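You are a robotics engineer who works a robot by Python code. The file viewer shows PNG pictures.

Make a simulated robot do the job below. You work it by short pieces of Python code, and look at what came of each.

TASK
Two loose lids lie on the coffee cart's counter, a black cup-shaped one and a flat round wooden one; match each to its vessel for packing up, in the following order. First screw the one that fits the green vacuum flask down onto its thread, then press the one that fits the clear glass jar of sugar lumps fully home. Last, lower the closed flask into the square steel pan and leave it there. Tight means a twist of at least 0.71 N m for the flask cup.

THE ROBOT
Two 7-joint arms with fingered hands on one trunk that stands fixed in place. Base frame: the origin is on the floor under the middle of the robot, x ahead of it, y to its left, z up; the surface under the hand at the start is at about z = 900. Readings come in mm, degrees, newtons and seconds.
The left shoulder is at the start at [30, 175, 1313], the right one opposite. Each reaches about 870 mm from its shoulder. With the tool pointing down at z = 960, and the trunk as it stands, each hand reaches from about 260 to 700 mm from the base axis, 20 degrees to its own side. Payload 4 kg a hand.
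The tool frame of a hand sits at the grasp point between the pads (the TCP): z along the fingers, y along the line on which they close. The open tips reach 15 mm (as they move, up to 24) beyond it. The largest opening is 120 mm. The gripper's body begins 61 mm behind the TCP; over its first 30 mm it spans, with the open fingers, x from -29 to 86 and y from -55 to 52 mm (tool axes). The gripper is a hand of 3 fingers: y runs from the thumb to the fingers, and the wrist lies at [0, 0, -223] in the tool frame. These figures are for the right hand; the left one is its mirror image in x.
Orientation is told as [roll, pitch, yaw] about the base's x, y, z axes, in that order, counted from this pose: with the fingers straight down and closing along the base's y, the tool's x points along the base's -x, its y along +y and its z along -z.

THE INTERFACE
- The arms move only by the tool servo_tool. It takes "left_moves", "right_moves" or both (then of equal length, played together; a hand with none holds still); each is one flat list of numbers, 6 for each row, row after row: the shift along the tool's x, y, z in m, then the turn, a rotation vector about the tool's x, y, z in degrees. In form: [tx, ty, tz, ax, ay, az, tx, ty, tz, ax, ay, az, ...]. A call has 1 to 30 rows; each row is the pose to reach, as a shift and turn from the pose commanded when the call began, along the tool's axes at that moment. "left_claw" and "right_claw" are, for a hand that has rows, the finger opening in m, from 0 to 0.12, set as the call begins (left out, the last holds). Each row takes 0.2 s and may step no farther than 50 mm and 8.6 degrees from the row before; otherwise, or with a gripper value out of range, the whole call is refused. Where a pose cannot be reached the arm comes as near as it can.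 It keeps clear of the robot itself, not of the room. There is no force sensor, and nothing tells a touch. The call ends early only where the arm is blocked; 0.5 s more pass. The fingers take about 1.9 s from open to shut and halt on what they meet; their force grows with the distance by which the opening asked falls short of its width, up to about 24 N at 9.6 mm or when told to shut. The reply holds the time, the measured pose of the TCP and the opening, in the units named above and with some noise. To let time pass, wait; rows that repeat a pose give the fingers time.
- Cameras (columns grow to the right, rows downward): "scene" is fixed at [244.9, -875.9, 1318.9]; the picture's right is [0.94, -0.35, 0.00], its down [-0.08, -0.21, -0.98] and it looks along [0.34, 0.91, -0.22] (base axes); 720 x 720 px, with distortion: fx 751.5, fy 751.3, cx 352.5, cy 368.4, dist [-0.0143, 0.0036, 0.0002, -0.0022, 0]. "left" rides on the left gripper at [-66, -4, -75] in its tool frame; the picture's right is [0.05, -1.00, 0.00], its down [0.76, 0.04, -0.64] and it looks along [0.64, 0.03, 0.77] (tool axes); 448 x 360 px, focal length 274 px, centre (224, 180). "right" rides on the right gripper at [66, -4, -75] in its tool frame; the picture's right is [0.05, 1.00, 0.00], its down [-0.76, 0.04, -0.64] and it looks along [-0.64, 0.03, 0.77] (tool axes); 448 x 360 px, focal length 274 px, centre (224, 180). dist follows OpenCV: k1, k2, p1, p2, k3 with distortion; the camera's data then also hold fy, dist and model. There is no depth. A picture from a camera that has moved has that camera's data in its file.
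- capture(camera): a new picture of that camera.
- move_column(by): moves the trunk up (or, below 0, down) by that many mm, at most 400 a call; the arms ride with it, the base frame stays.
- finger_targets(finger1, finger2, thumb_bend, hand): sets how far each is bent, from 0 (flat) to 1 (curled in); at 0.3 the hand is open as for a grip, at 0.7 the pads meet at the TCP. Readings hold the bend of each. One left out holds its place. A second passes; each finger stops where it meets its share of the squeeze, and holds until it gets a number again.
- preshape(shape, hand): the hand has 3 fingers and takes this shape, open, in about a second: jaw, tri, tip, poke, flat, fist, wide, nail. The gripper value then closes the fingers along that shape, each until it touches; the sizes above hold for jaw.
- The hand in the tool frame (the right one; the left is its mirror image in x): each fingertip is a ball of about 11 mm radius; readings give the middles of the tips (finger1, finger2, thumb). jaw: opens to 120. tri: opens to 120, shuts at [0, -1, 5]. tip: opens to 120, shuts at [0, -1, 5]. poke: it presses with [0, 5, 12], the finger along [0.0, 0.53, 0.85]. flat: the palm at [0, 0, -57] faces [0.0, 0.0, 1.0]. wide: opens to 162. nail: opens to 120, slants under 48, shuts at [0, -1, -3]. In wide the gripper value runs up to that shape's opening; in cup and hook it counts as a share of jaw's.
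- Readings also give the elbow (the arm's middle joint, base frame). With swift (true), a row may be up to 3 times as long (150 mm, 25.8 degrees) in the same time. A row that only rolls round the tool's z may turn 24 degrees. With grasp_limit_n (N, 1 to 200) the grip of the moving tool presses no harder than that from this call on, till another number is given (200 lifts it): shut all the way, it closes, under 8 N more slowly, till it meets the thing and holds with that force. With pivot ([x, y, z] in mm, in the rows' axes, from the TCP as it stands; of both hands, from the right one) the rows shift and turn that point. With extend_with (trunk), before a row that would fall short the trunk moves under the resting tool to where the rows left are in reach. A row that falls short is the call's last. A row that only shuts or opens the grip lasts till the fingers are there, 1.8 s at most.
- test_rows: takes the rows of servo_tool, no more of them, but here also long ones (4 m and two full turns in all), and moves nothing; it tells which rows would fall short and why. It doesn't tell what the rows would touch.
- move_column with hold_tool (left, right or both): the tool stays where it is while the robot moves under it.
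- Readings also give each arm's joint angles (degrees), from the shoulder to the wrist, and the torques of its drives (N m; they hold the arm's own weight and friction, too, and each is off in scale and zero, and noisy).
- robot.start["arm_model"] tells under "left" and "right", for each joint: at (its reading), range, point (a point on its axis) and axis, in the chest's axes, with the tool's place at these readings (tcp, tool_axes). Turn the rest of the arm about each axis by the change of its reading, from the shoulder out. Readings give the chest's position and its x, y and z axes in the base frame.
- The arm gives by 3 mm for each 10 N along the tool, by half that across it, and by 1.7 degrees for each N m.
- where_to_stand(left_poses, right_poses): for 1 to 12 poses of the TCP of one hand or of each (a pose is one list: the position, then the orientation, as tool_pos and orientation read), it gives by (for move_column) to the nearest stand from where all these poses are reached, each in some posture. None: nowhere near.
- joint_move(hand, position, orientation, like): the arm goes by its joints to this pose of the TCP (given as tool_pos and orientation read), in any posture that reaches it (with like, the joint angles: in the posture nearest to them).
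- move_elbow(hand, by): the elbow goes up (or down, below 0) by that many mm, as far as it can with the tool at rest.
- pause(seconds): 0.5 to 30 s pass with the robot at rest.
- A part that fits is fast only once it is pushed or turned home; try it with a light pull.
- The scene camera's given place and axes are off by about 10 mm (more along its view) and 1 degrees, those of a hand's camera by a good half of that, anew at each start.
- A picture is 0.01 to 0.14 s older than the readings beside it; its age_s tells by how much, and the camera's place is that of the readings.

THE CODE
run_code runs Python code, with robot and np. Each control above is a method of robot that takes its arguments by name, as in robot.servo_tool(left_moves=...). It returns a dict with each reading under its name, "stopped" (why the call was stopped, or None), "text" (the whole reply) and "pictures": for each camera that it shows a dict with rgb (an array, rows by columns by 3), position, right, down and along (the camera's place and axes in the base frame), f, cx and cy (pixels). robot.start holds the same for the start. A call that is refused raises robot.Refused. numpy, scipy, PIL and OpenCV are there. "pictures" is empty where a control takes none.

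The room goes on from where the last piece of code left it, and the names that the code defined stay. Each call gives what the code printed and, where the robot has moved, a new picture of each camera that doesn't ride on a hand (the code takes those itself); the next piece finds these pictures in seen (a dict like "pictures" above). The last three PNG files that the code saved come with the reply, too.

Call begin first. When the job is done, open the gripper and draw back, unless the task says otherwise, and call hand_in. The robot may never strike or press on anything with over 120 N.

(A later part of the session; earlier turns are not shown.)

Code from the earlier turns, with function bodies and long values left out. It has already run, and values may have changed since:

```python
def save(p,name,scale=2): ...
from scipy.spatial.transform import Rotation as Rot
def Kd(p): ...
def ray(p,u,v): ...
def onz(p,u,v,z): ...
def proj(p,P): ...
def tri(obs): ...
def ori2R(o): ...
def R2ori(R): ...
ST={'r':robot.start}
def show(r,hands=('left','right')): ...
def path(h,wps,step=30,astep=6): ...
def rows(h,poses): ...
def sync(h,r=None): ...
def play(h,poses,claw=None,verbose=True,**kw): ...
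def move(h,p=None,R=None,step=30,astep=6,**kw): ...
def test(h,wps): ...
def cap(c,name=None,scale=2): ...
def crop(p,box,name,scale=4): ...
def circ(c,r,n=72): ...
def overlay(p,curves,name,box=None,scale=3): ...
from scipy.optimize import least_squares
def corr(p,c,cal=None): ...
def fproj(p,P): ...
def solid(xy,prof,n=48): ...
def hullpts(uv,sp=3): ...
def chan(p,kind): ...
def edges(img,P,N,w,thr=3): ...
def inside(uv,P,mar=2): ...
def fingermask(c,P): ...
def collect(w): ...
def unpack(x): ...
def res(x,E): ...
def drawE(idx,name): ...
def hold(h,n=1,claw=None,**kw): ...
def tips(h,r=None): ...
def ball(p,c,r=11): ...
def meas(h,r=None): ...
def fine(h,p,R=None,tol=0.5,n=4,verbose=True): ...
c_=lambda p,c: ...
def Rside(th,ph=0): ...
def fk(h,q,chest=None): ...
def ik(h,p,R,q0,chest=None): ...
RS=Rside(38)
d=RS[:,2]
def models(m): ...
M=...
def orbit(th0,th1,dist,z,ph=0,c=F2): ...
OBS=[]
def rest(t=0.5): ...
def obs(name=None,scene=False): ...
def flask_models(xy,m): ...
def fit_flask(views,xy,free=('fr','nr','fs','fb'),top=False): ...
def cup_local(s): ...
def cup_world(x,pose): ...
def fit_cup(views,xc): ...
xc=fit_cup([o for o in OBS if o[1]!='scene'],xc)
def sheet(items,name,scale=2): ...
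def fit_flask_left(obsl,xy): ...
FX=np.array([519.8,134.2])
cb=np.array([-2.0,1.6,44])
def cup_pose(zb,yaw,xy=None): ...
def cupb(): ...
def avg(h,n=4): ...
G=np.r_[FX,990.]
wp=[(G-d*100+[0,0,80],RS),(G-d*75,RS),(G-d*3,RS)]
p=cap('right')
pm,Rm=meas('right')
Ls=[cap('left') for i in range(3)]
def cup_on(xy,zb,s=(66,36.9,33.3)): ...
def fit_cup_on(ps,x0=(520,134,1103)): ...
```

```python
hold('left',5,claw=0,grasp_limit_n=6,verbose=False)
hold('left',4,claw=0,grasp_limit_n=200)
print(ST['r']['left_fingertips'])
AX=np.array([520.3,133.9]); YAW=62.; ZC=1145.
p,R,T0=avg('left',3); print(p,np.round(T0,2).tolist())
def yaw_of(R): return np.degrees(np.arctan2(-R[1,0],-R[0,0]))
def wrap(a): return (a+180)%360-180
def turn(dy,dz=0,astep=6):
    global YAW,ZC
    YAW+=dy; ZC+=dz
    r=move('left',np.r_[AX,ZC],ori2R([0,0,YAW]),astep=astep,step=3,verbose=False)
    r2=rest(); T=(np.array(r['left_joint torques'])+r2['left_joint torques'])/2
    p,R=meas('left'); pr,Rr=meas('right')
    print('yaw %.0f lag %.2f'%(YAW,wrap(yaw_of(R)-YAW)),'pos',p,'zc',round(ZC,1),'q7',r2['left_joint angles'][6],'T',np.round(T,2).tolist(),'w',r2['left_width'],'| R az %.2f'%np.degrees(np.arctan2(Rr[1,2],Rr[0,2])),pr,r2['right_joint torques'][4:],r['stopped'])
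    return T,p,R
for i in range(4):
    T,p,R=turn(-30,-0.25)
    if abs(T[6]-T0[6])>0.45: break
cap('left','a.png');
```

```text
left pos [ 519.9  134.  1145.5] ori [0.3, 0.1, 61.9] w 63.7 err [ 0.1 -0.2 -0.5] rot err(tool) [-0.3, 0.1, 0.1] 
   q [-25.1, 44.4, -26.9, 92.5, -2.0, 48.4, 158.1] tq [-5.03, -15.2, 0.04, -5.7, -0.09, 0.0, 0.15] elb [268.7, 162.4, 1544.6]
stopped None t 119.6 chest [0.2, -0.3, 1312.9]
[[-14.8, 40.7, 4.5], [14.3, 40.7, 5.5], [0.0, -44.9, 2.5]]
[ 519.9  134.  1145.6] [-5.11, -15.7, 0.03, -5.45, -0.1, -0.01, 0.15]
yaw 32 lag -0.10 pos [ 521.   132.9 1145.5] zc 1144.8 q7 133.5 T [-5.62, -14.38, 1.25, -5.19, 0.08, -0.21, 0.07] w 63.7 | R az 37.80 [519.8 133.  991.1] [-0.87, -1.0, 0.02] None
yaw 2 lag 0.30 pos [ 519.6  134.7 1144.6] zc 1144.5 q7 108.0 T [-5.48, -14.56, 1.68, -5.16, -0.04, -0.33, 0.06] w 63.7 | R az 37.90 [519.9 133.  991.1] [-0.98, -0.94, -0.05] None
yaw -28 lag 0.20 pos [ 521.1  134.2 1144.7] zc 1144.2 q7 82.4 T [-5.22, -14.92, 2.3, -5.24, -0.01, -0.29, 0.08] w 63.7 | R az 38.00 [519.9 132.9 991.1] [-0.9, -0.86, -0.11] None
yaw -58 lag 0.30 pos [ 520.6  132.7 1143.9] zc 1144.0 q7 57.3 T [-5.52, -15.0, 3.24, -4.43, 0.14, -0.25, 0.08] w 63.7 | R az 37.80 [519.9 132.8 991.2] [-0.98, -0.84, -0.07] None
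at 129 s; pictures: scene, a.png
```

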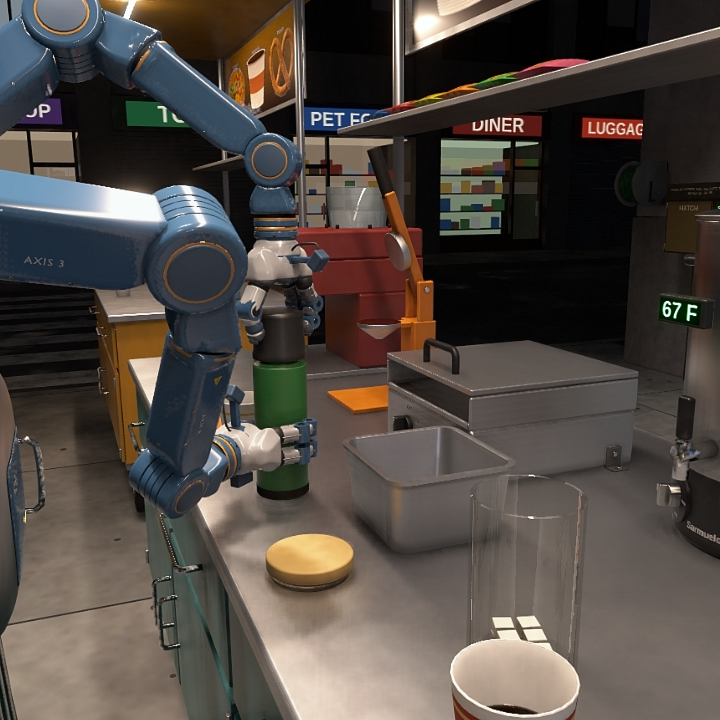

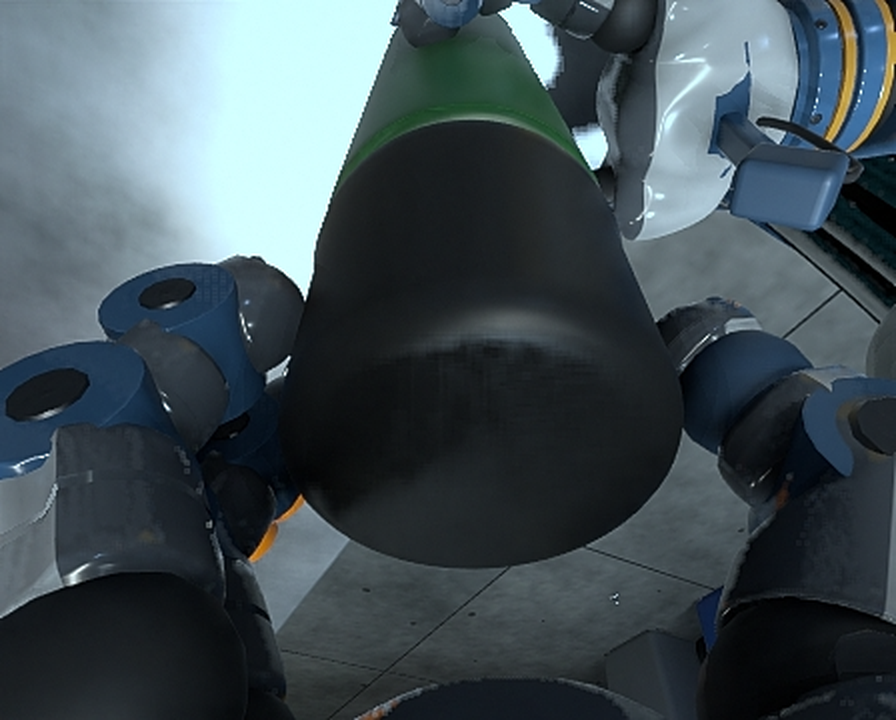

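```python
while YAW>-262:
    T,p,R=turn(-20,-0.25)
    if abs(T[6]-T0[6])>0.3 or ST['r']['left_joint angles'][6]<-145: break
cap('left','a.png');
```

```text
yaw -78 lag 0.20 pos [ 521.2  132.6 1145.3] zc 1143.8 q7 39.5 T [-5.57, -14.98, 3.0, -4.86, -0.08, -0.33, 0.04] w 63.7 | R az 37.90 [519.9 132.9 991.2] [-0.96, -0.89, -0.04] None
yaw -98 lag 0.10 pos [ 521.1  132.8 1145.1] zc 1143.5 q7 21.5 T [-5.24, -15.64, 3.46, -5.1, -0.16, -0.32, 0.07] w 63.7 | R az 37.90 [519.9 133.  991.2] [-0.88, -0.83, -0.06] None
yaw -118 lag 0.10 pos [ 520.   134.3 1144.4] zc 1143.2 q7 3.6 T [-5.44, -16.65, 4.12, -4.88, -0.16, -0.12, 0.05] w 63.7 | R az 37.90 [519.9 133.  991.2] [-0.76, -0.86, -0.04] None
yaw -138 lag 0.00 pos [ 519.9  134.8 1144. ] zc 1143.0 q7 -14.9 T [-4.78, -15.52, 3.73, -4.64, -0.31, -0.09, 0.02] w 63.7 | R az 37.80 [519.9 133.1 991.2] [-0.79, -0.93, -0.04] None
yaw -158 lag 0.10 pos [ 519.9  132.3 1144.1] zc 1142.8 q7 -32.2 T [-4.78, -15.92, 4.24, -4.27, -0.18, -0.09, 0.11] w 63.7 | R az 37.90 [519.8 133.  991.2] [-0.78, -0.93, -0.05] None
yaw -178 lag 0.10 pos [ 519.8  133.7 1142.3] zc 1142.5 q7 -50.5 T [-5.53, -16.94, 5.34, -4.47, -0.1, -0.04, 0.05] w 63.7 | R az 38.00 [519.7 133.  991.1] [-0.7, -0.89, -0.05] None
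yaw -198 lag 0.10 pos [ 519.   133.9 1143.8] zc 1142.2 q7 -69.2 T [-5.06, -17.38, 5.18, -4.24, -0.3, -0.12, 0.06] w 63.7 | R az 38.00 [519.9 133.2 991.2] [-0.67, -0.95, -0.07] None
yaw -218 lag -0.10 pos [ 519.1  133.5 1143.5] zc 1142.0 q7 -87.3 T [-5.65, -16.6, 5.7, -4.47, -0.2, -0.15, 0.04] w 63.7 | R az 37.70 [519.9 133.  991.2] [-0.83, -0.81, -0.11] None
yaw -238 lag 0.20 pos [ 520.7  133.  1143.7] zc 1141.8 q7 -105.9 T [-5.57, -17.25, 6.18, -4.14, -0.44, -0.24, 0.04] w 63.7 | R az 38.00 [519.9 133.1 991.2] [-0.75, -0.93, -0.04] None
yaw -258 lag -0.20 pos [ 520.6  133.2 1142.9] zc 1141.5 q7 -124.9 T [-5.72, -17.14, 6.34, -4.12, -0.27, -0.28, 0.08] w 63.7 | R az 37.90 [520.  133.1 991.2] [-0.8, -0.8, -0.01] None
yaw -278 lag 0.40 pos [ 521.3  132.6 1142.8] zc 1141.2 q7 -143.7 T [-6.14, -16.04, 6.14, -3.32, -0.3, -0.56, -0.17] w 63.6 | R az 37.60 [518.6 134.2 992. ] [-1.25, -0.63, -0.09] None
at 147 s; pictures: scene, a.png
```

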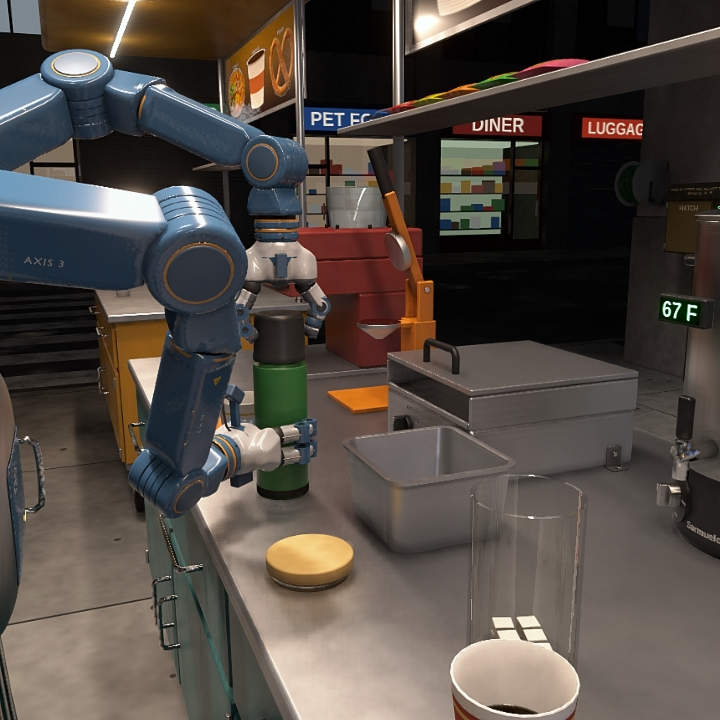

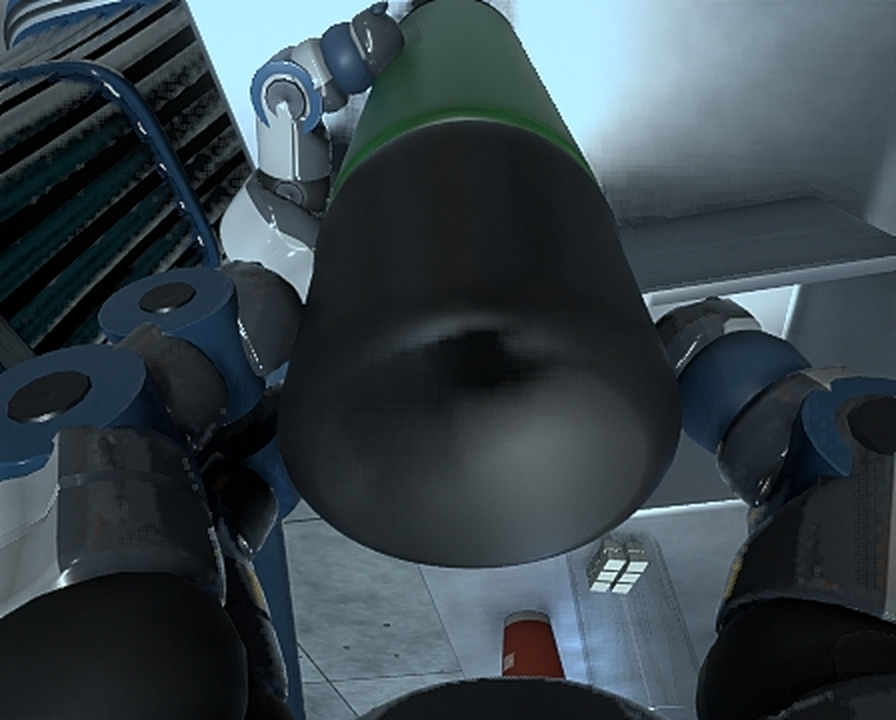

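```python
ZC=1142.
for i in range(7):
    T,p,R=turn(-3,0,astep=1.5)
    if abs(T[6]-0.13)>1.0 or ST['r']['left_joint angles'][6]<-165: break
print(ST['r']['left_fingertips'],ST['r']['right_fingertips'])
cap('left','a.png');cap('right','b.png');
```

```text
yaw -281 lag 0.90 pos [ 520.1  132.2 1142.7] zc 1142.0 q7 -145.8 T [-6.48, -16.52, 7.46, -3.56, -0.26, -0.6, -0.28] w 63.6 | R az 37.50 [518.7 134.  992. ] [-1.28, -0.45, -0.07] None
yaw -284 lag 0.90 pos [ 520.   132.6 1142.7] zc 1142.0 q7 -148.2 T [-6.54, -17.04, 7.41, -3.33, -0.38, -0.52, -0.38] w 63.6 | R az 37.10 [518.8 134.1 991.9] [-1.34, -0.36, -0.07] None
yaw -287 lag 1.00 pos [ 518.7  133.2 1142.1] zc 1142.0 q7 -150.7 T [-6.3, -16.55, 7.53, -3.49, -0.44, -0.4, -0.46] w 63.6 | R az 37.00 [518.6 134.2 991.9] [-1.27, -0.55, -0.04] None
yaw -290 lag 1.10 pos [ 519.3  134.5 1142.6] zc 1142.0 q7 -153.7 T [-6.17, -16.69, 7.3, -3.72, -0.64, -0.28, -0.52] w 63.6 | R az 37.10 [518.8 134.6 991.8] [-1.27, -0.6, -0.13] None
yaw -293 lag 1.00 pos [ 519.1  134.6 1142.8] zc 1142.0 q7 -156.8 T [-5.99, -16.96, 7.07, -3.36, -0.72, -0.23, -0.6] w 63.6 | R az 36.80 [518.8 134.5 991.9] [-1.18, -0.54, -0.06] None
yaw -296 lag 1.20 pos [ 520.1  134.4 1142.9] zc 1142.0 q7 -159.7 T [-6.37, -16.92, 7.12, -3.82, -0.86, -0.3, -0.65] w 63.6 | R az 36.80 [519.1 134.5 992.2] [-1.1, -0.42, 0.05] None
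yaw -299 lag 1.40 pos [ 520.8  134.4 1143.4] zc 1142.0 q7 -162.2 T [-6.3, -16.95, 7.4, -3.84, -0.94, -0.48, -0.74] w 63.6 | R az 36.70 [519.8 133.8 990.9] [-1.16, -0.32, -0.06] None
[[-15.4, 41.6, 4.8], [16.3, 41.0, 3.4], [0.1, -44.8, 2.5]] [[16.1, 44.1, 4.5], [-15.1, 43.6, 3.1], [-0.1, -44.1, 2.8]]
at 156 s; pictures: scene, a.png, b.png
```

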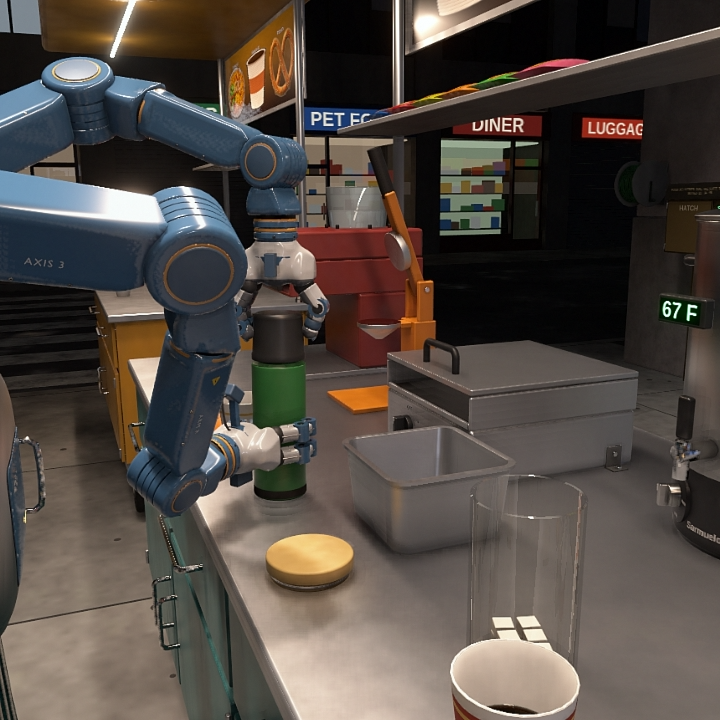

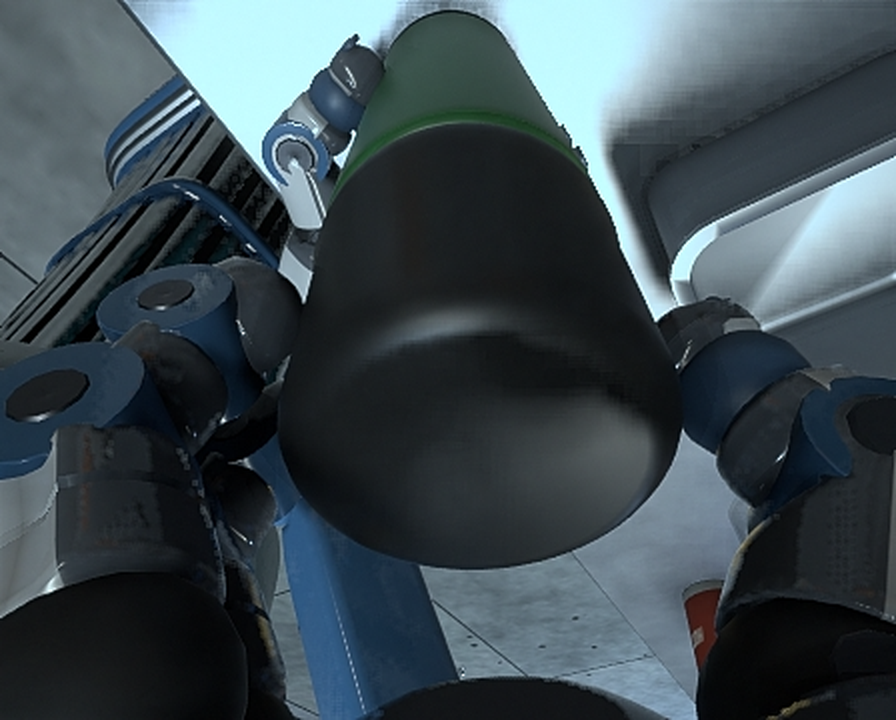

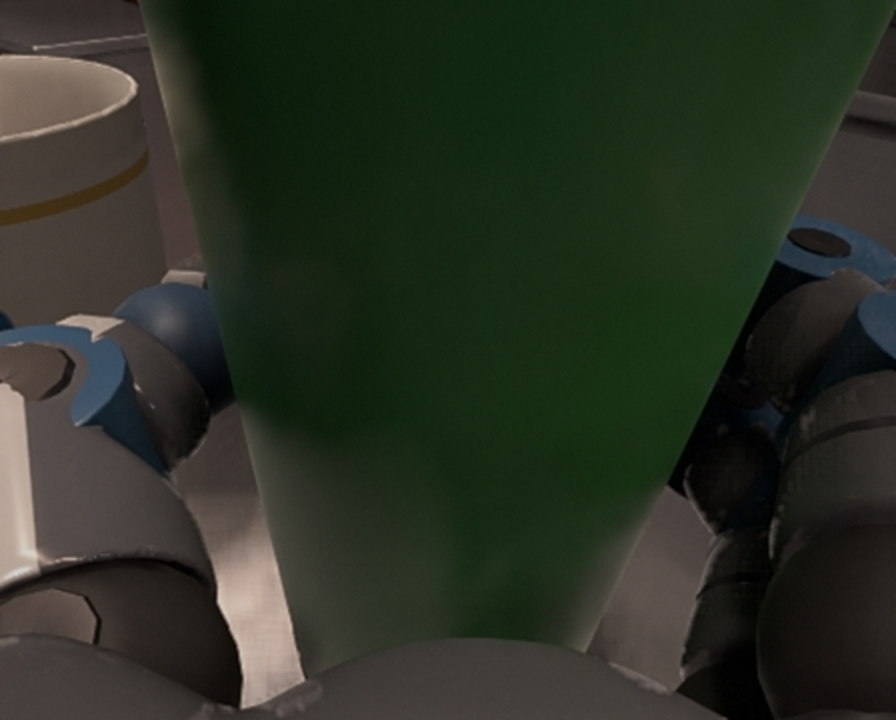

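```python
T,p,R=turn(-6,0,astep=2)
cap('right','b.png');
T,p,R=turn(+2.5,0,astep=1.5)
cap('left','a.png');
```

```text
yaw -305 lag 1.60 pos [ 520.2  134.  1142.7] zc 1142.0 q7 -167.8 T [-5.83, -16.42, 7.03, -3.43, -1.15, -0.6, -0.88] w 63.6 | R az 36.30 [520.1 133.9 990.9] [-1.36, -0.25, -0.06] None
yaw -302 lag 0.90 pos [ 521.1  133.  1143.3] zc 1142.0 q7 -166.0 T [-5.98, -16.46, 6.62, -4.12, -0.96, -0.68, -0.58] w 63.7 | R az 36.80 [520.9 133.  992.8] [-1.34, -0.28, -0.08] None
at 159 s; pictures: scene, b.png, a.png
```

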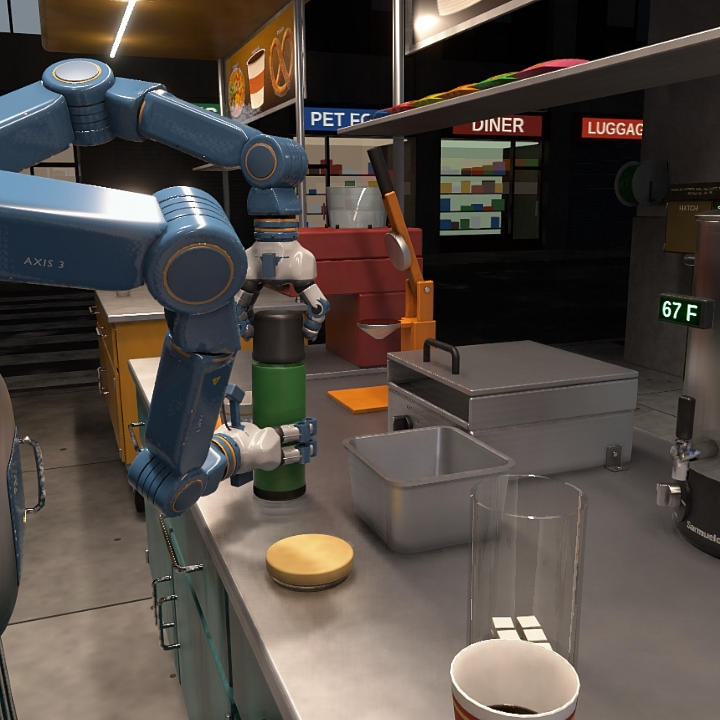

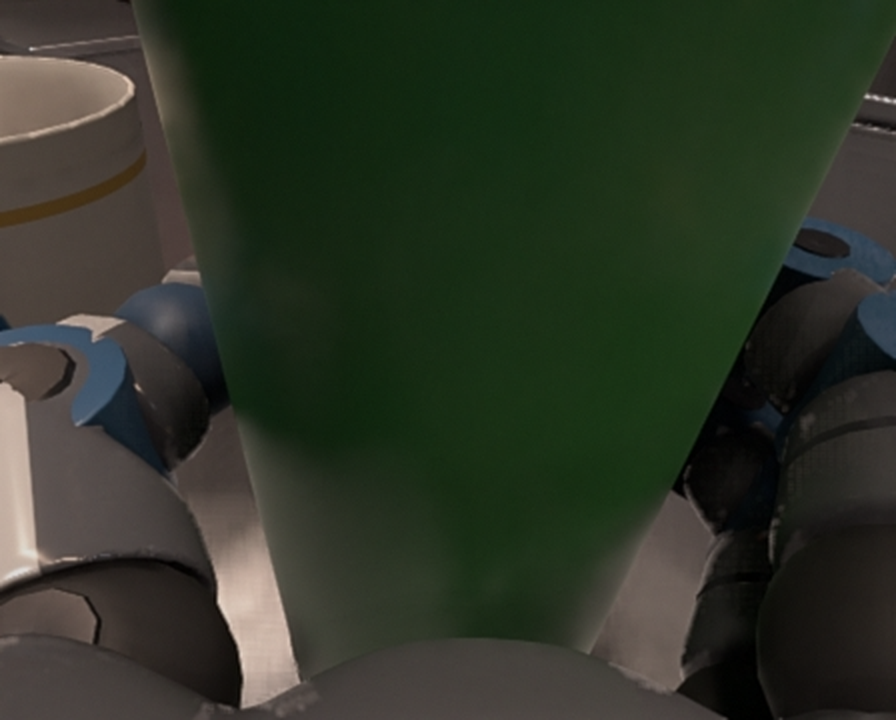

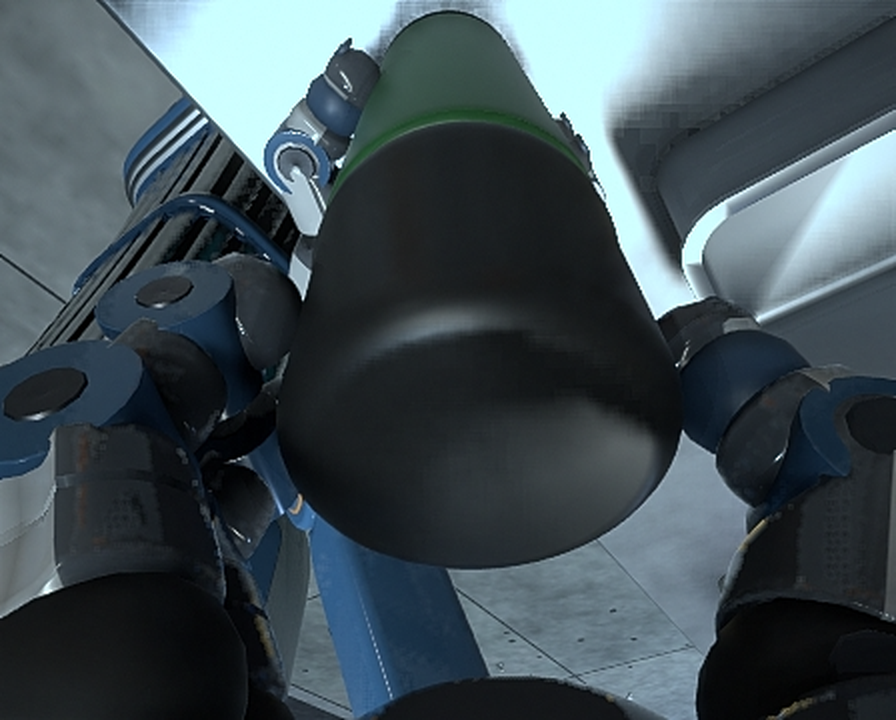

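```python
T,p,R=turn(+4.5,0,astep=1.5)
hold('right',3,claw=76,verbose=False)
hold('right',3,claw=95,verbose=False)
p,R,T=avg('left',2); print(p,np.round(T,2).tolist())
turn(0,+7)
pl=cap('left'); ps=cap('scene'); pr=cap('right')
xy=fit_flask([(pr,'right'),(ps,'scene')],FX,free=('fr',))
sheet([(pl,'left',[cup_on(FX,1105),flask_models(FX,M)['body']]),(pr,'right',[flask_models(FX,M)['body']])],'a.png')
crop(ps,(200,280,380,520),'b.png',4)
```

```text
yaw -298 lag 0.40 pos [ 520.8  133.1 1143.4] zc 1142.0 q7 -162.2 T [-4.97, -16.64, 6.26, -4.04, -0.88, -0.37, -0.22] w 63.7 | R az 37.30 [520.7 133.3 992.9] [-1.07, -0.38, 0.08] None
[ 520.8  132.5 1142.8] [-4.97, -15.98, 5.75, -3.62, -0.34, -0.14, 0.1]
yaw -298 lag 0.00 pos [ 521.4  133.3 1149.4] zc 1149.0 q7 -162.7 T [-6.18, -17.55, 7.37, -3.76, -0.01, 0.02, 0.14] w 63.7 | R az 38.00 [519.4 133.1 990.6] [-0.64, -1.03, -0.03] None
Traceback (most recent call last):
  File "code33", line 8, in <module>
    xy=fit_flask([(pr,'right'),(ps,'scene')],FX,free=('fr',))
  File "code23", line 14, in fit_flask
    k&=~inside(fproj(q,solid(x[:2],[(900,37),(915,37)])),P,3)
        ~~~~~~^^^^^^^^^^^^^^^^^^^^^^^^^^^^^^^^^^^^^^^^^^^^^^^
  File "code8", line 50, in inside
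    e=ConvexHull(uv).equations; return (P@e[:,:2].T+e[:,2]).max(1)<mar
                                        ~^~~~~~~~~~
numpy._core._exceptions._ArrayMemoryError: Unable to allocate 5.29 GiB for an array with shape (14211787, 50) and data type float64
at 167 s; pictures: scene
```

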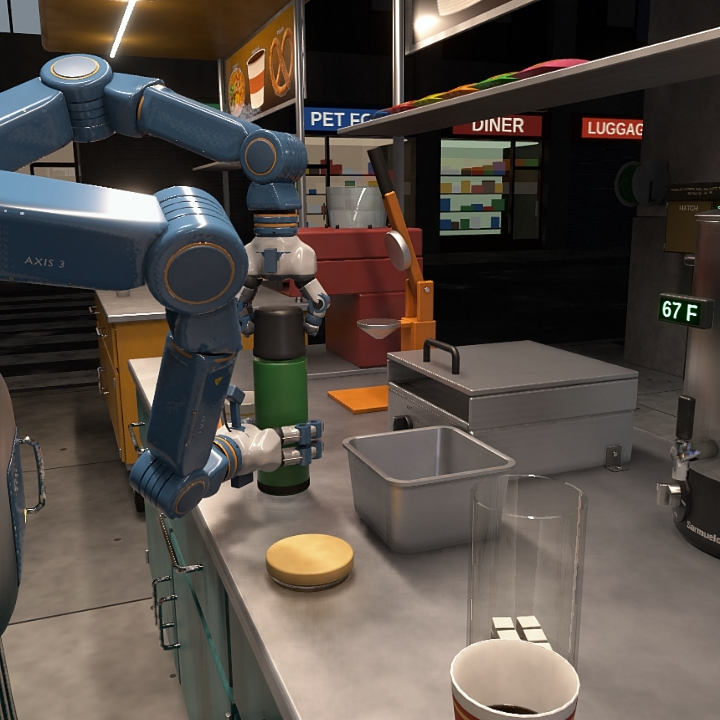

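```python
turn(0,-7)
pr=cap('right'); pl=cap('left')
low=solid(FX,[(904,36.7),(1060,36.7)])
sheet([(pl,'left',[cup_on(FX,1100),flask_models(FX,M)['body']]),(pr,'right',[low])],'a.png')
```

```text
yaw -298 lag 0.00 pos [ 520.4  133.6 1143. ] zc 1142.0 q7 -162.5 T [-5.62, -17.79, 7.36, -3.7, -0.02, -0.02, 0.16] w 63.7 | R az 38.00 [519.4 133.1 990.6] [-0.61, -1.0, -0.04] None
at 169 s; pictures: scene, a.png
```

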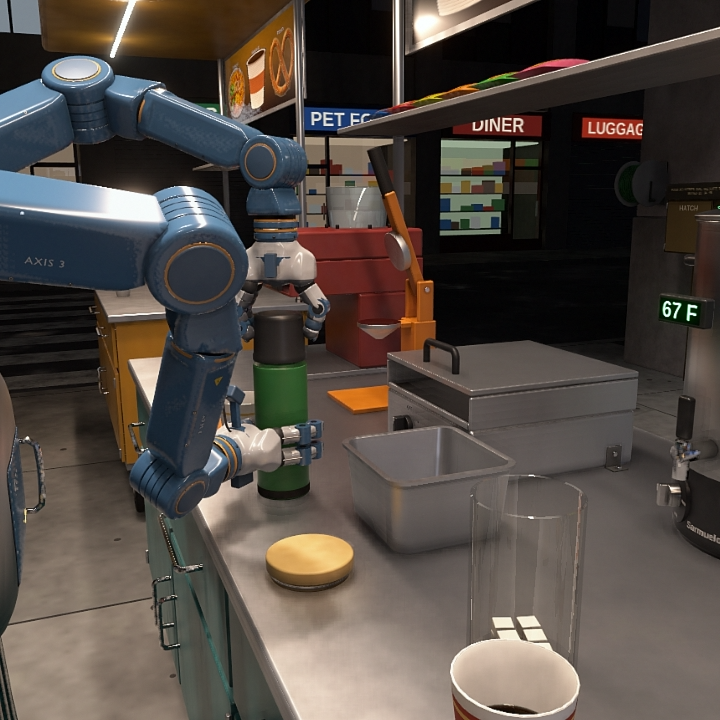

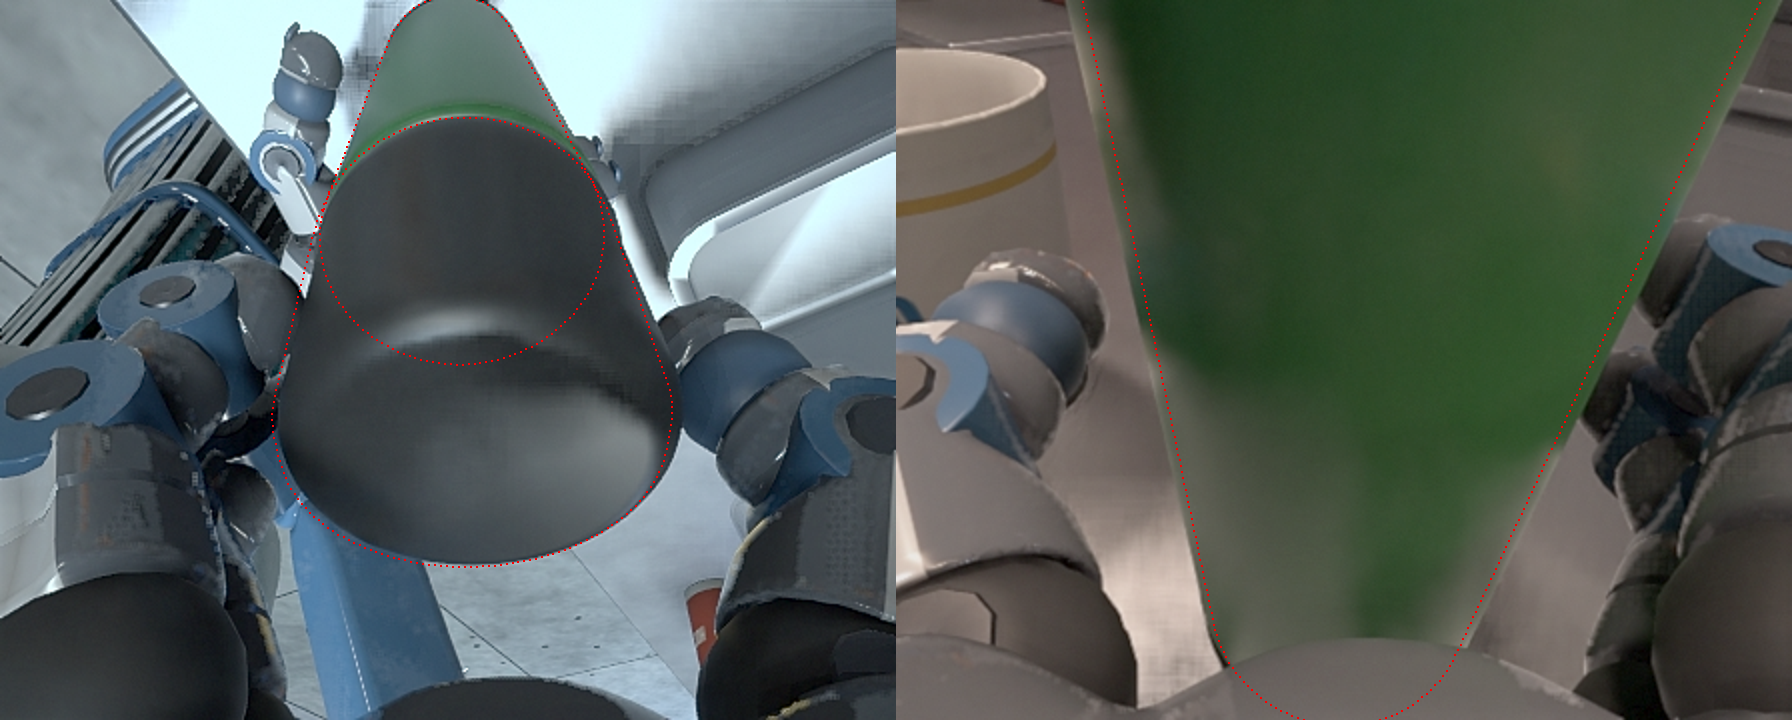

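```python
move('right',G-d*7,RS,step=3,verbose=False)
hold('right',6,claw=0,grasp_limit_n=4,verbose=False)
hold('left',3,claw=85,verbose=False)
hold('right',4,claw=0,grasp_limit_n=200)
T,p,R=turn(+90,0,astep=8)
hold('left',5,claw=0,grasp_limit_n=6,verbose=False)
hold('left',4,claw=0,grasp_limit_n=200,verbose=False)
p,R,T0=avg('left',4); print(p,np.round(T0,2).tolist(),wrap(yaw_of(R)-YAW))
for i in range(8):
    T,p,R=turn(-2.5,0,astep=1.5)
    if abs(T[6]-0.13)>1.03: break
cap('left','a.png');cap('right','b.png');
```

```text
right pos [515.1 130.9 989.7] ori [15.6, 89.8, -126.4] w 66.4 err [ 0.8  1.  -0.3] rot err(tool) [0.0, -0.19, -0.05] 
   q [-2.8, 92.9, 5.6, 97.4, -31.5, -83.4, 63.5] tq [-4.69, -16.23, 4.97, -1.13, -0.71, -1.33, 0.02] elb [357.9, -136.7, 1272.0]
stopped None t 174.7 chest [0.6, -0.5, 1313.5]
yaw -208 lag -0.10 pos [ 520.2  133.7 1142.8] zc 1142.0 q7 -77.9 T [-5.28, -15.8, 5.29, -3.99, 0.02, 0.02, 0.1] w 86.2 | R az 38.00 [514.9 130.7 989.7] [-0.82, -1.37, -0.01] None
[ 521.   133.9 1142.9] [-6.24, -17.04, 6.1, -4.22, 0.06, -0.15, 0.11] -0.10000000000002274
yaw -210 lag 0.60 pos [ 520.7  133.8 1142.9] zc 1142.0 q7 -79.4 T [-6.38, -16.77, 6.62, -3.98, -0.03, -0.34, -0.06] w 62.9 | R az 37.60 [514.8 130.5 989.8] [-1.02, -0.21, -0.07] None
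yaw -213 lag 0.70 pos [ 520.3  132.1 1142.7] zc 1142.0 q7 -81.5 T [-7.34, -17.31, 7.26, -4.18, -0.1, -0.49, -0.33] w 62.9 | R az 37.20 [514.  131.2 990.4] [-1.34, 0.05, -0.14] None
yaw -216 lag 1.30 pos [ 520.1  134.5 1141.6] zc 1142.0 q7 -83.5 T [-6.64, -16.94, 6.93, -3.8, -0.33, -0.32, -0.59] w 62.9 | R az 36.80 [514.  131.5 990.2] [-1.39, 0.02, -0.09] None
yaw -218 lag 1.70 pos [ 520.7  133.8 1142.2] zc 1142.0 q7 -85.6 T [-6.82, -16.46, 7.08, -3.88, -0.34, -0.31, -0.74] w 62.9 | R az 36.50 [514.  131.  990.1] [-1.66, 0.09, -0.14] None
yaw -220 lag 1.90 pos [ 519.5  133.  1142.5] zc 1142.0 q7 -87.7 T [-7.35, -16.45, 7.02, -3.16, -0.17, -0.3, -0.81] w 62.9 | R az 36.30 [514.8 130.2 990.7] [-1.62, 0.15, -0.1] None
yaw -223 lag 2.00 pos [ 519.8  132.6 1142.5] zc 1142.0 q7 -89.9 T [-7.48, -15.83, 7.3, -3.06, 0.03, -0.24, -0.94] w 62.9 | R az 36.10 [514.7 130.3 990.6] [-1.76, 0.29, -0.01] None
at 190 s; pictures: scene, a.png, b.png
```

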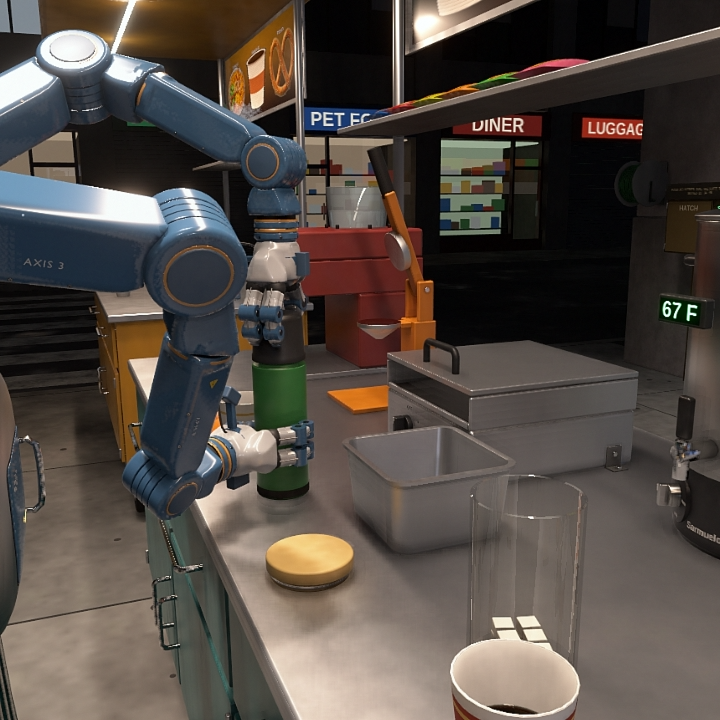

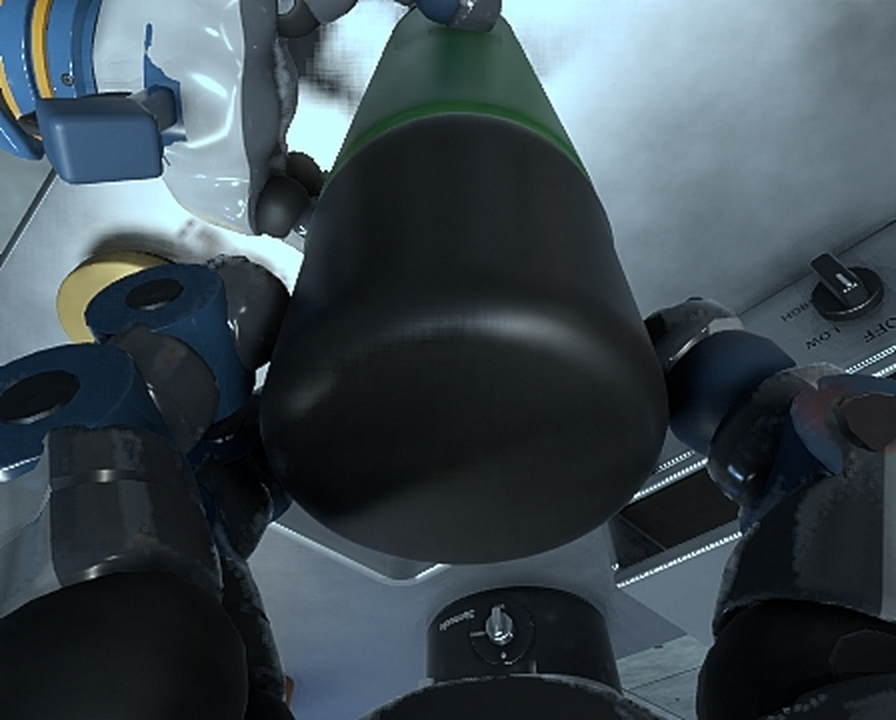

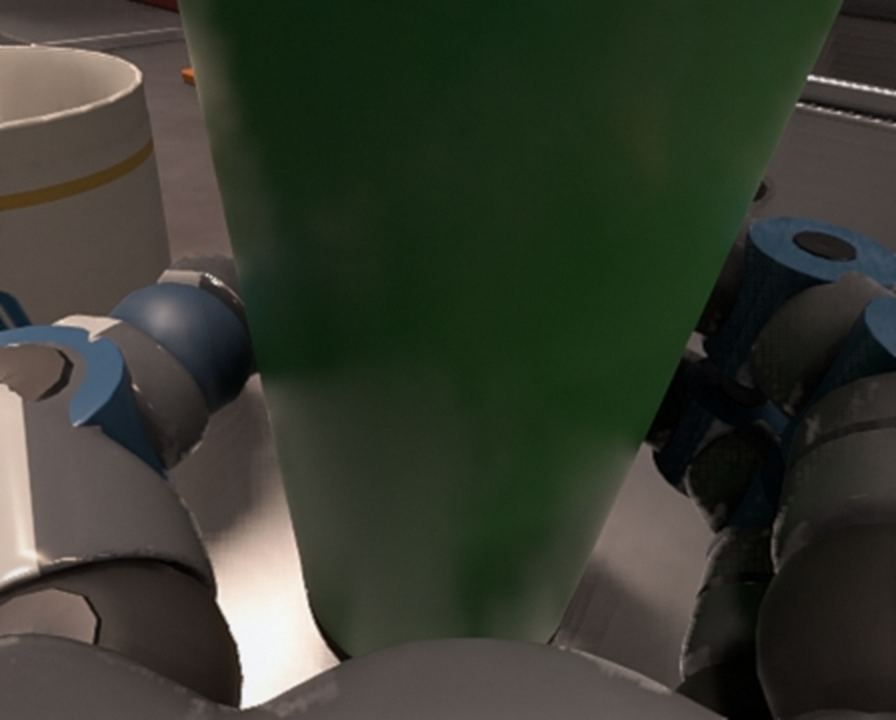

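```python
T,p,R=turn(+8,0,astep=2)
hold('right',3,claw=76,verbose=False)
hold('right',3,claw=100,verbose=False)
hold('left',3,claw=74,verbose=False)
hold('left',3,claw=100,verbose=False)
move('left',np.r_[AX,1260],None,step=20,verbose=False)
move('left',[430,330,1300],ori2R([0,0,-180]),verbose=False)
play('right',path('right',[(G-d*75+[0,0,5],RS),(G-d*100+[0,0,80],RS),(G-d*120+[0,0,190],RS)],20))
R13=cap('right','a.png'); S2=cap('scene')
```

```text
yaw -215 lag 0.60 pos [ 520.3  132.3 1141.5] zc 1142.0 q7 -83.7 T [-6.3, -15.96, 6.84, -3.06, 0.48, 0.0, -0.2] w 62.9 | R az 37.50 [513.4 132.7 990.6] [-0.57, -0.55, -0.01] None
right pos [ 423.9   63.9 1179.9] ori [9.1, 89.8, -132.9] w 99.3 err [-1.3  3.6 -0.1] rot err(tool) [0.0, -0.2, -0.03] 
   q [-2.0, 60.1, 9.4, 142.4, -26.5, -93.6, 56.4] tq [-4.34, -12.64, 4.38, -0.09, -0.73, -1.08, 0.01] elb [334.6, -206.3, 1448.5]
stopped None t 204.3 chest [-0.4, 0.2, 1314.5]
at 204 s; pictures: scene, a.png
```

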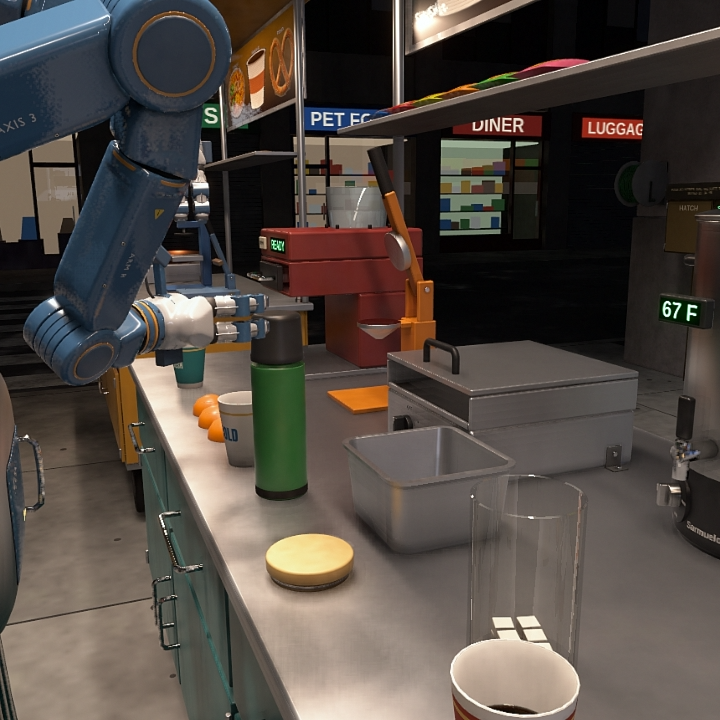

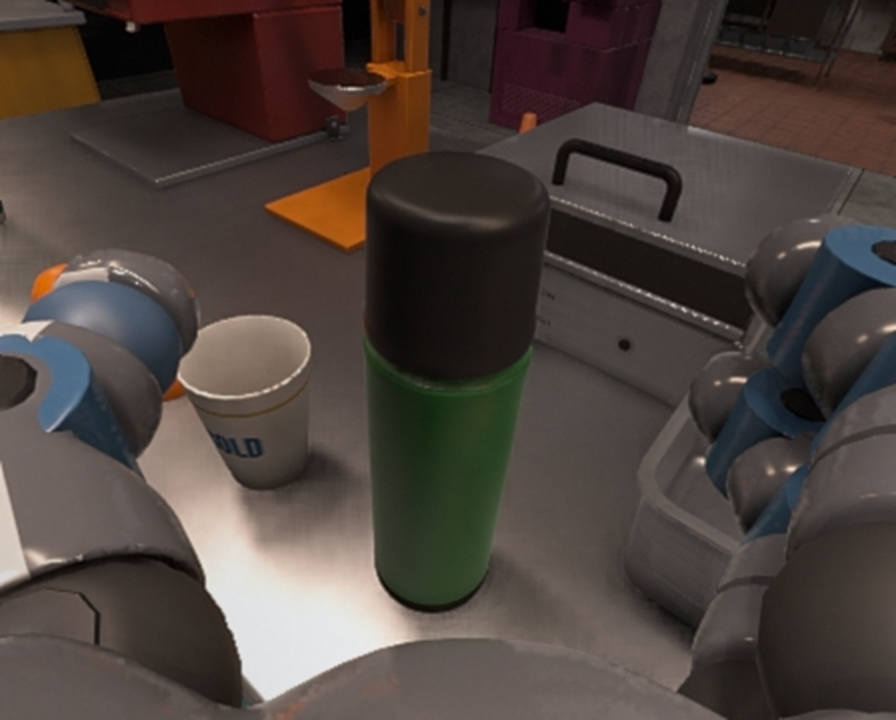

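```python
J=np.array([600,-350.])
def jview(yaw,dist=50,z=1125):
    R=ori2R([0,0,yaw]); return np.r_[J,z]+R[:,0]*dist,R
wp=[([440,-40,1250],Rside(38,40)),([500,-200,1230],ori2R([0,0,-142])),jview(-110)]
test('right',wp+[jview(-20),jview(60)])
play('right',path('right',wp,30,7),claw=120)
JV=[cap('right','a.png')]
move('right',*jview(-30),astep=8); JV.append(cap('right','b.png'))
move('right',*jview(45),astep=8); JV.append(cap('right','c.png'))
```

```text
right hand would fall short: row 1, 2 (row 1: joint 4 at its end (1 is at the shoulder); short by 35.0 mm and 12.0 degrees; another posture of the arm reaches the last pose; with extend_with the robot looks for a place from which the rows are in reach)
right fingertips at the last pose, as now bent (base frame): [[515.0, -375.0, 1121.0], [530.0, -349.0, 1121.0], [628.0, -423.0, 1123.0]]
right pos [ 453.2   32.5 1185.1] ori [26.8, 80.1, -115.0] w 119.9 err [-163.9  335.5   60.1] rot err(tool) [-25.73, 77.7, 22.83] 
   q [-1.4, 48.0, 6.6, 142.5, -24.6, -76.4, 59.4] tq [-3.66, -12.84, 4.24, -1.34, -0.49, -1.02, -0.04] elb [298.8, -235.4, 1504.2]
stopped None t 205.9 chest [0.0, -0.3, 1312.3]
right pos [ 420.7   64.1 1141.4] ori [81.4, 5.4, -52.3] w 119.7 err [-136.   389.1   16.4] rot err(tool) [-81.28, -11.44, 22.22] 
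   q [-27.2, 62.1, -12.8, 142.1, -16.1, -95.1, -6.4] tq [-3.71, -13.06, 2.02, -0.62, -0.22, -1.01, 0.02] elb [311.2, -89.1, 1477.3]
stopped None t 208.4 chest [1.3, 0.9, 1315.3]
right pos [ 432.9   33.3 1091.3] ori [65.7, -68.3, -29.6] w 119.6 err [-131.7  418.7  -33.7] rot err(tool) [-8.97, -81.42, 22.53] 
   q [-44.7, 81.7, -35.2, 136.4, -7.7, -106.2, -54.5] tq [-3.97, -13.18, -1.15, -0.11, 0.32, -1.11, 0.07] elb [279.5, 25.7, 1409.6]
stopped None t 210.8 chest [0.8, 1.2, 1313.4]
at 211 s; pictures: scene, a.png, b.png, c.png
```

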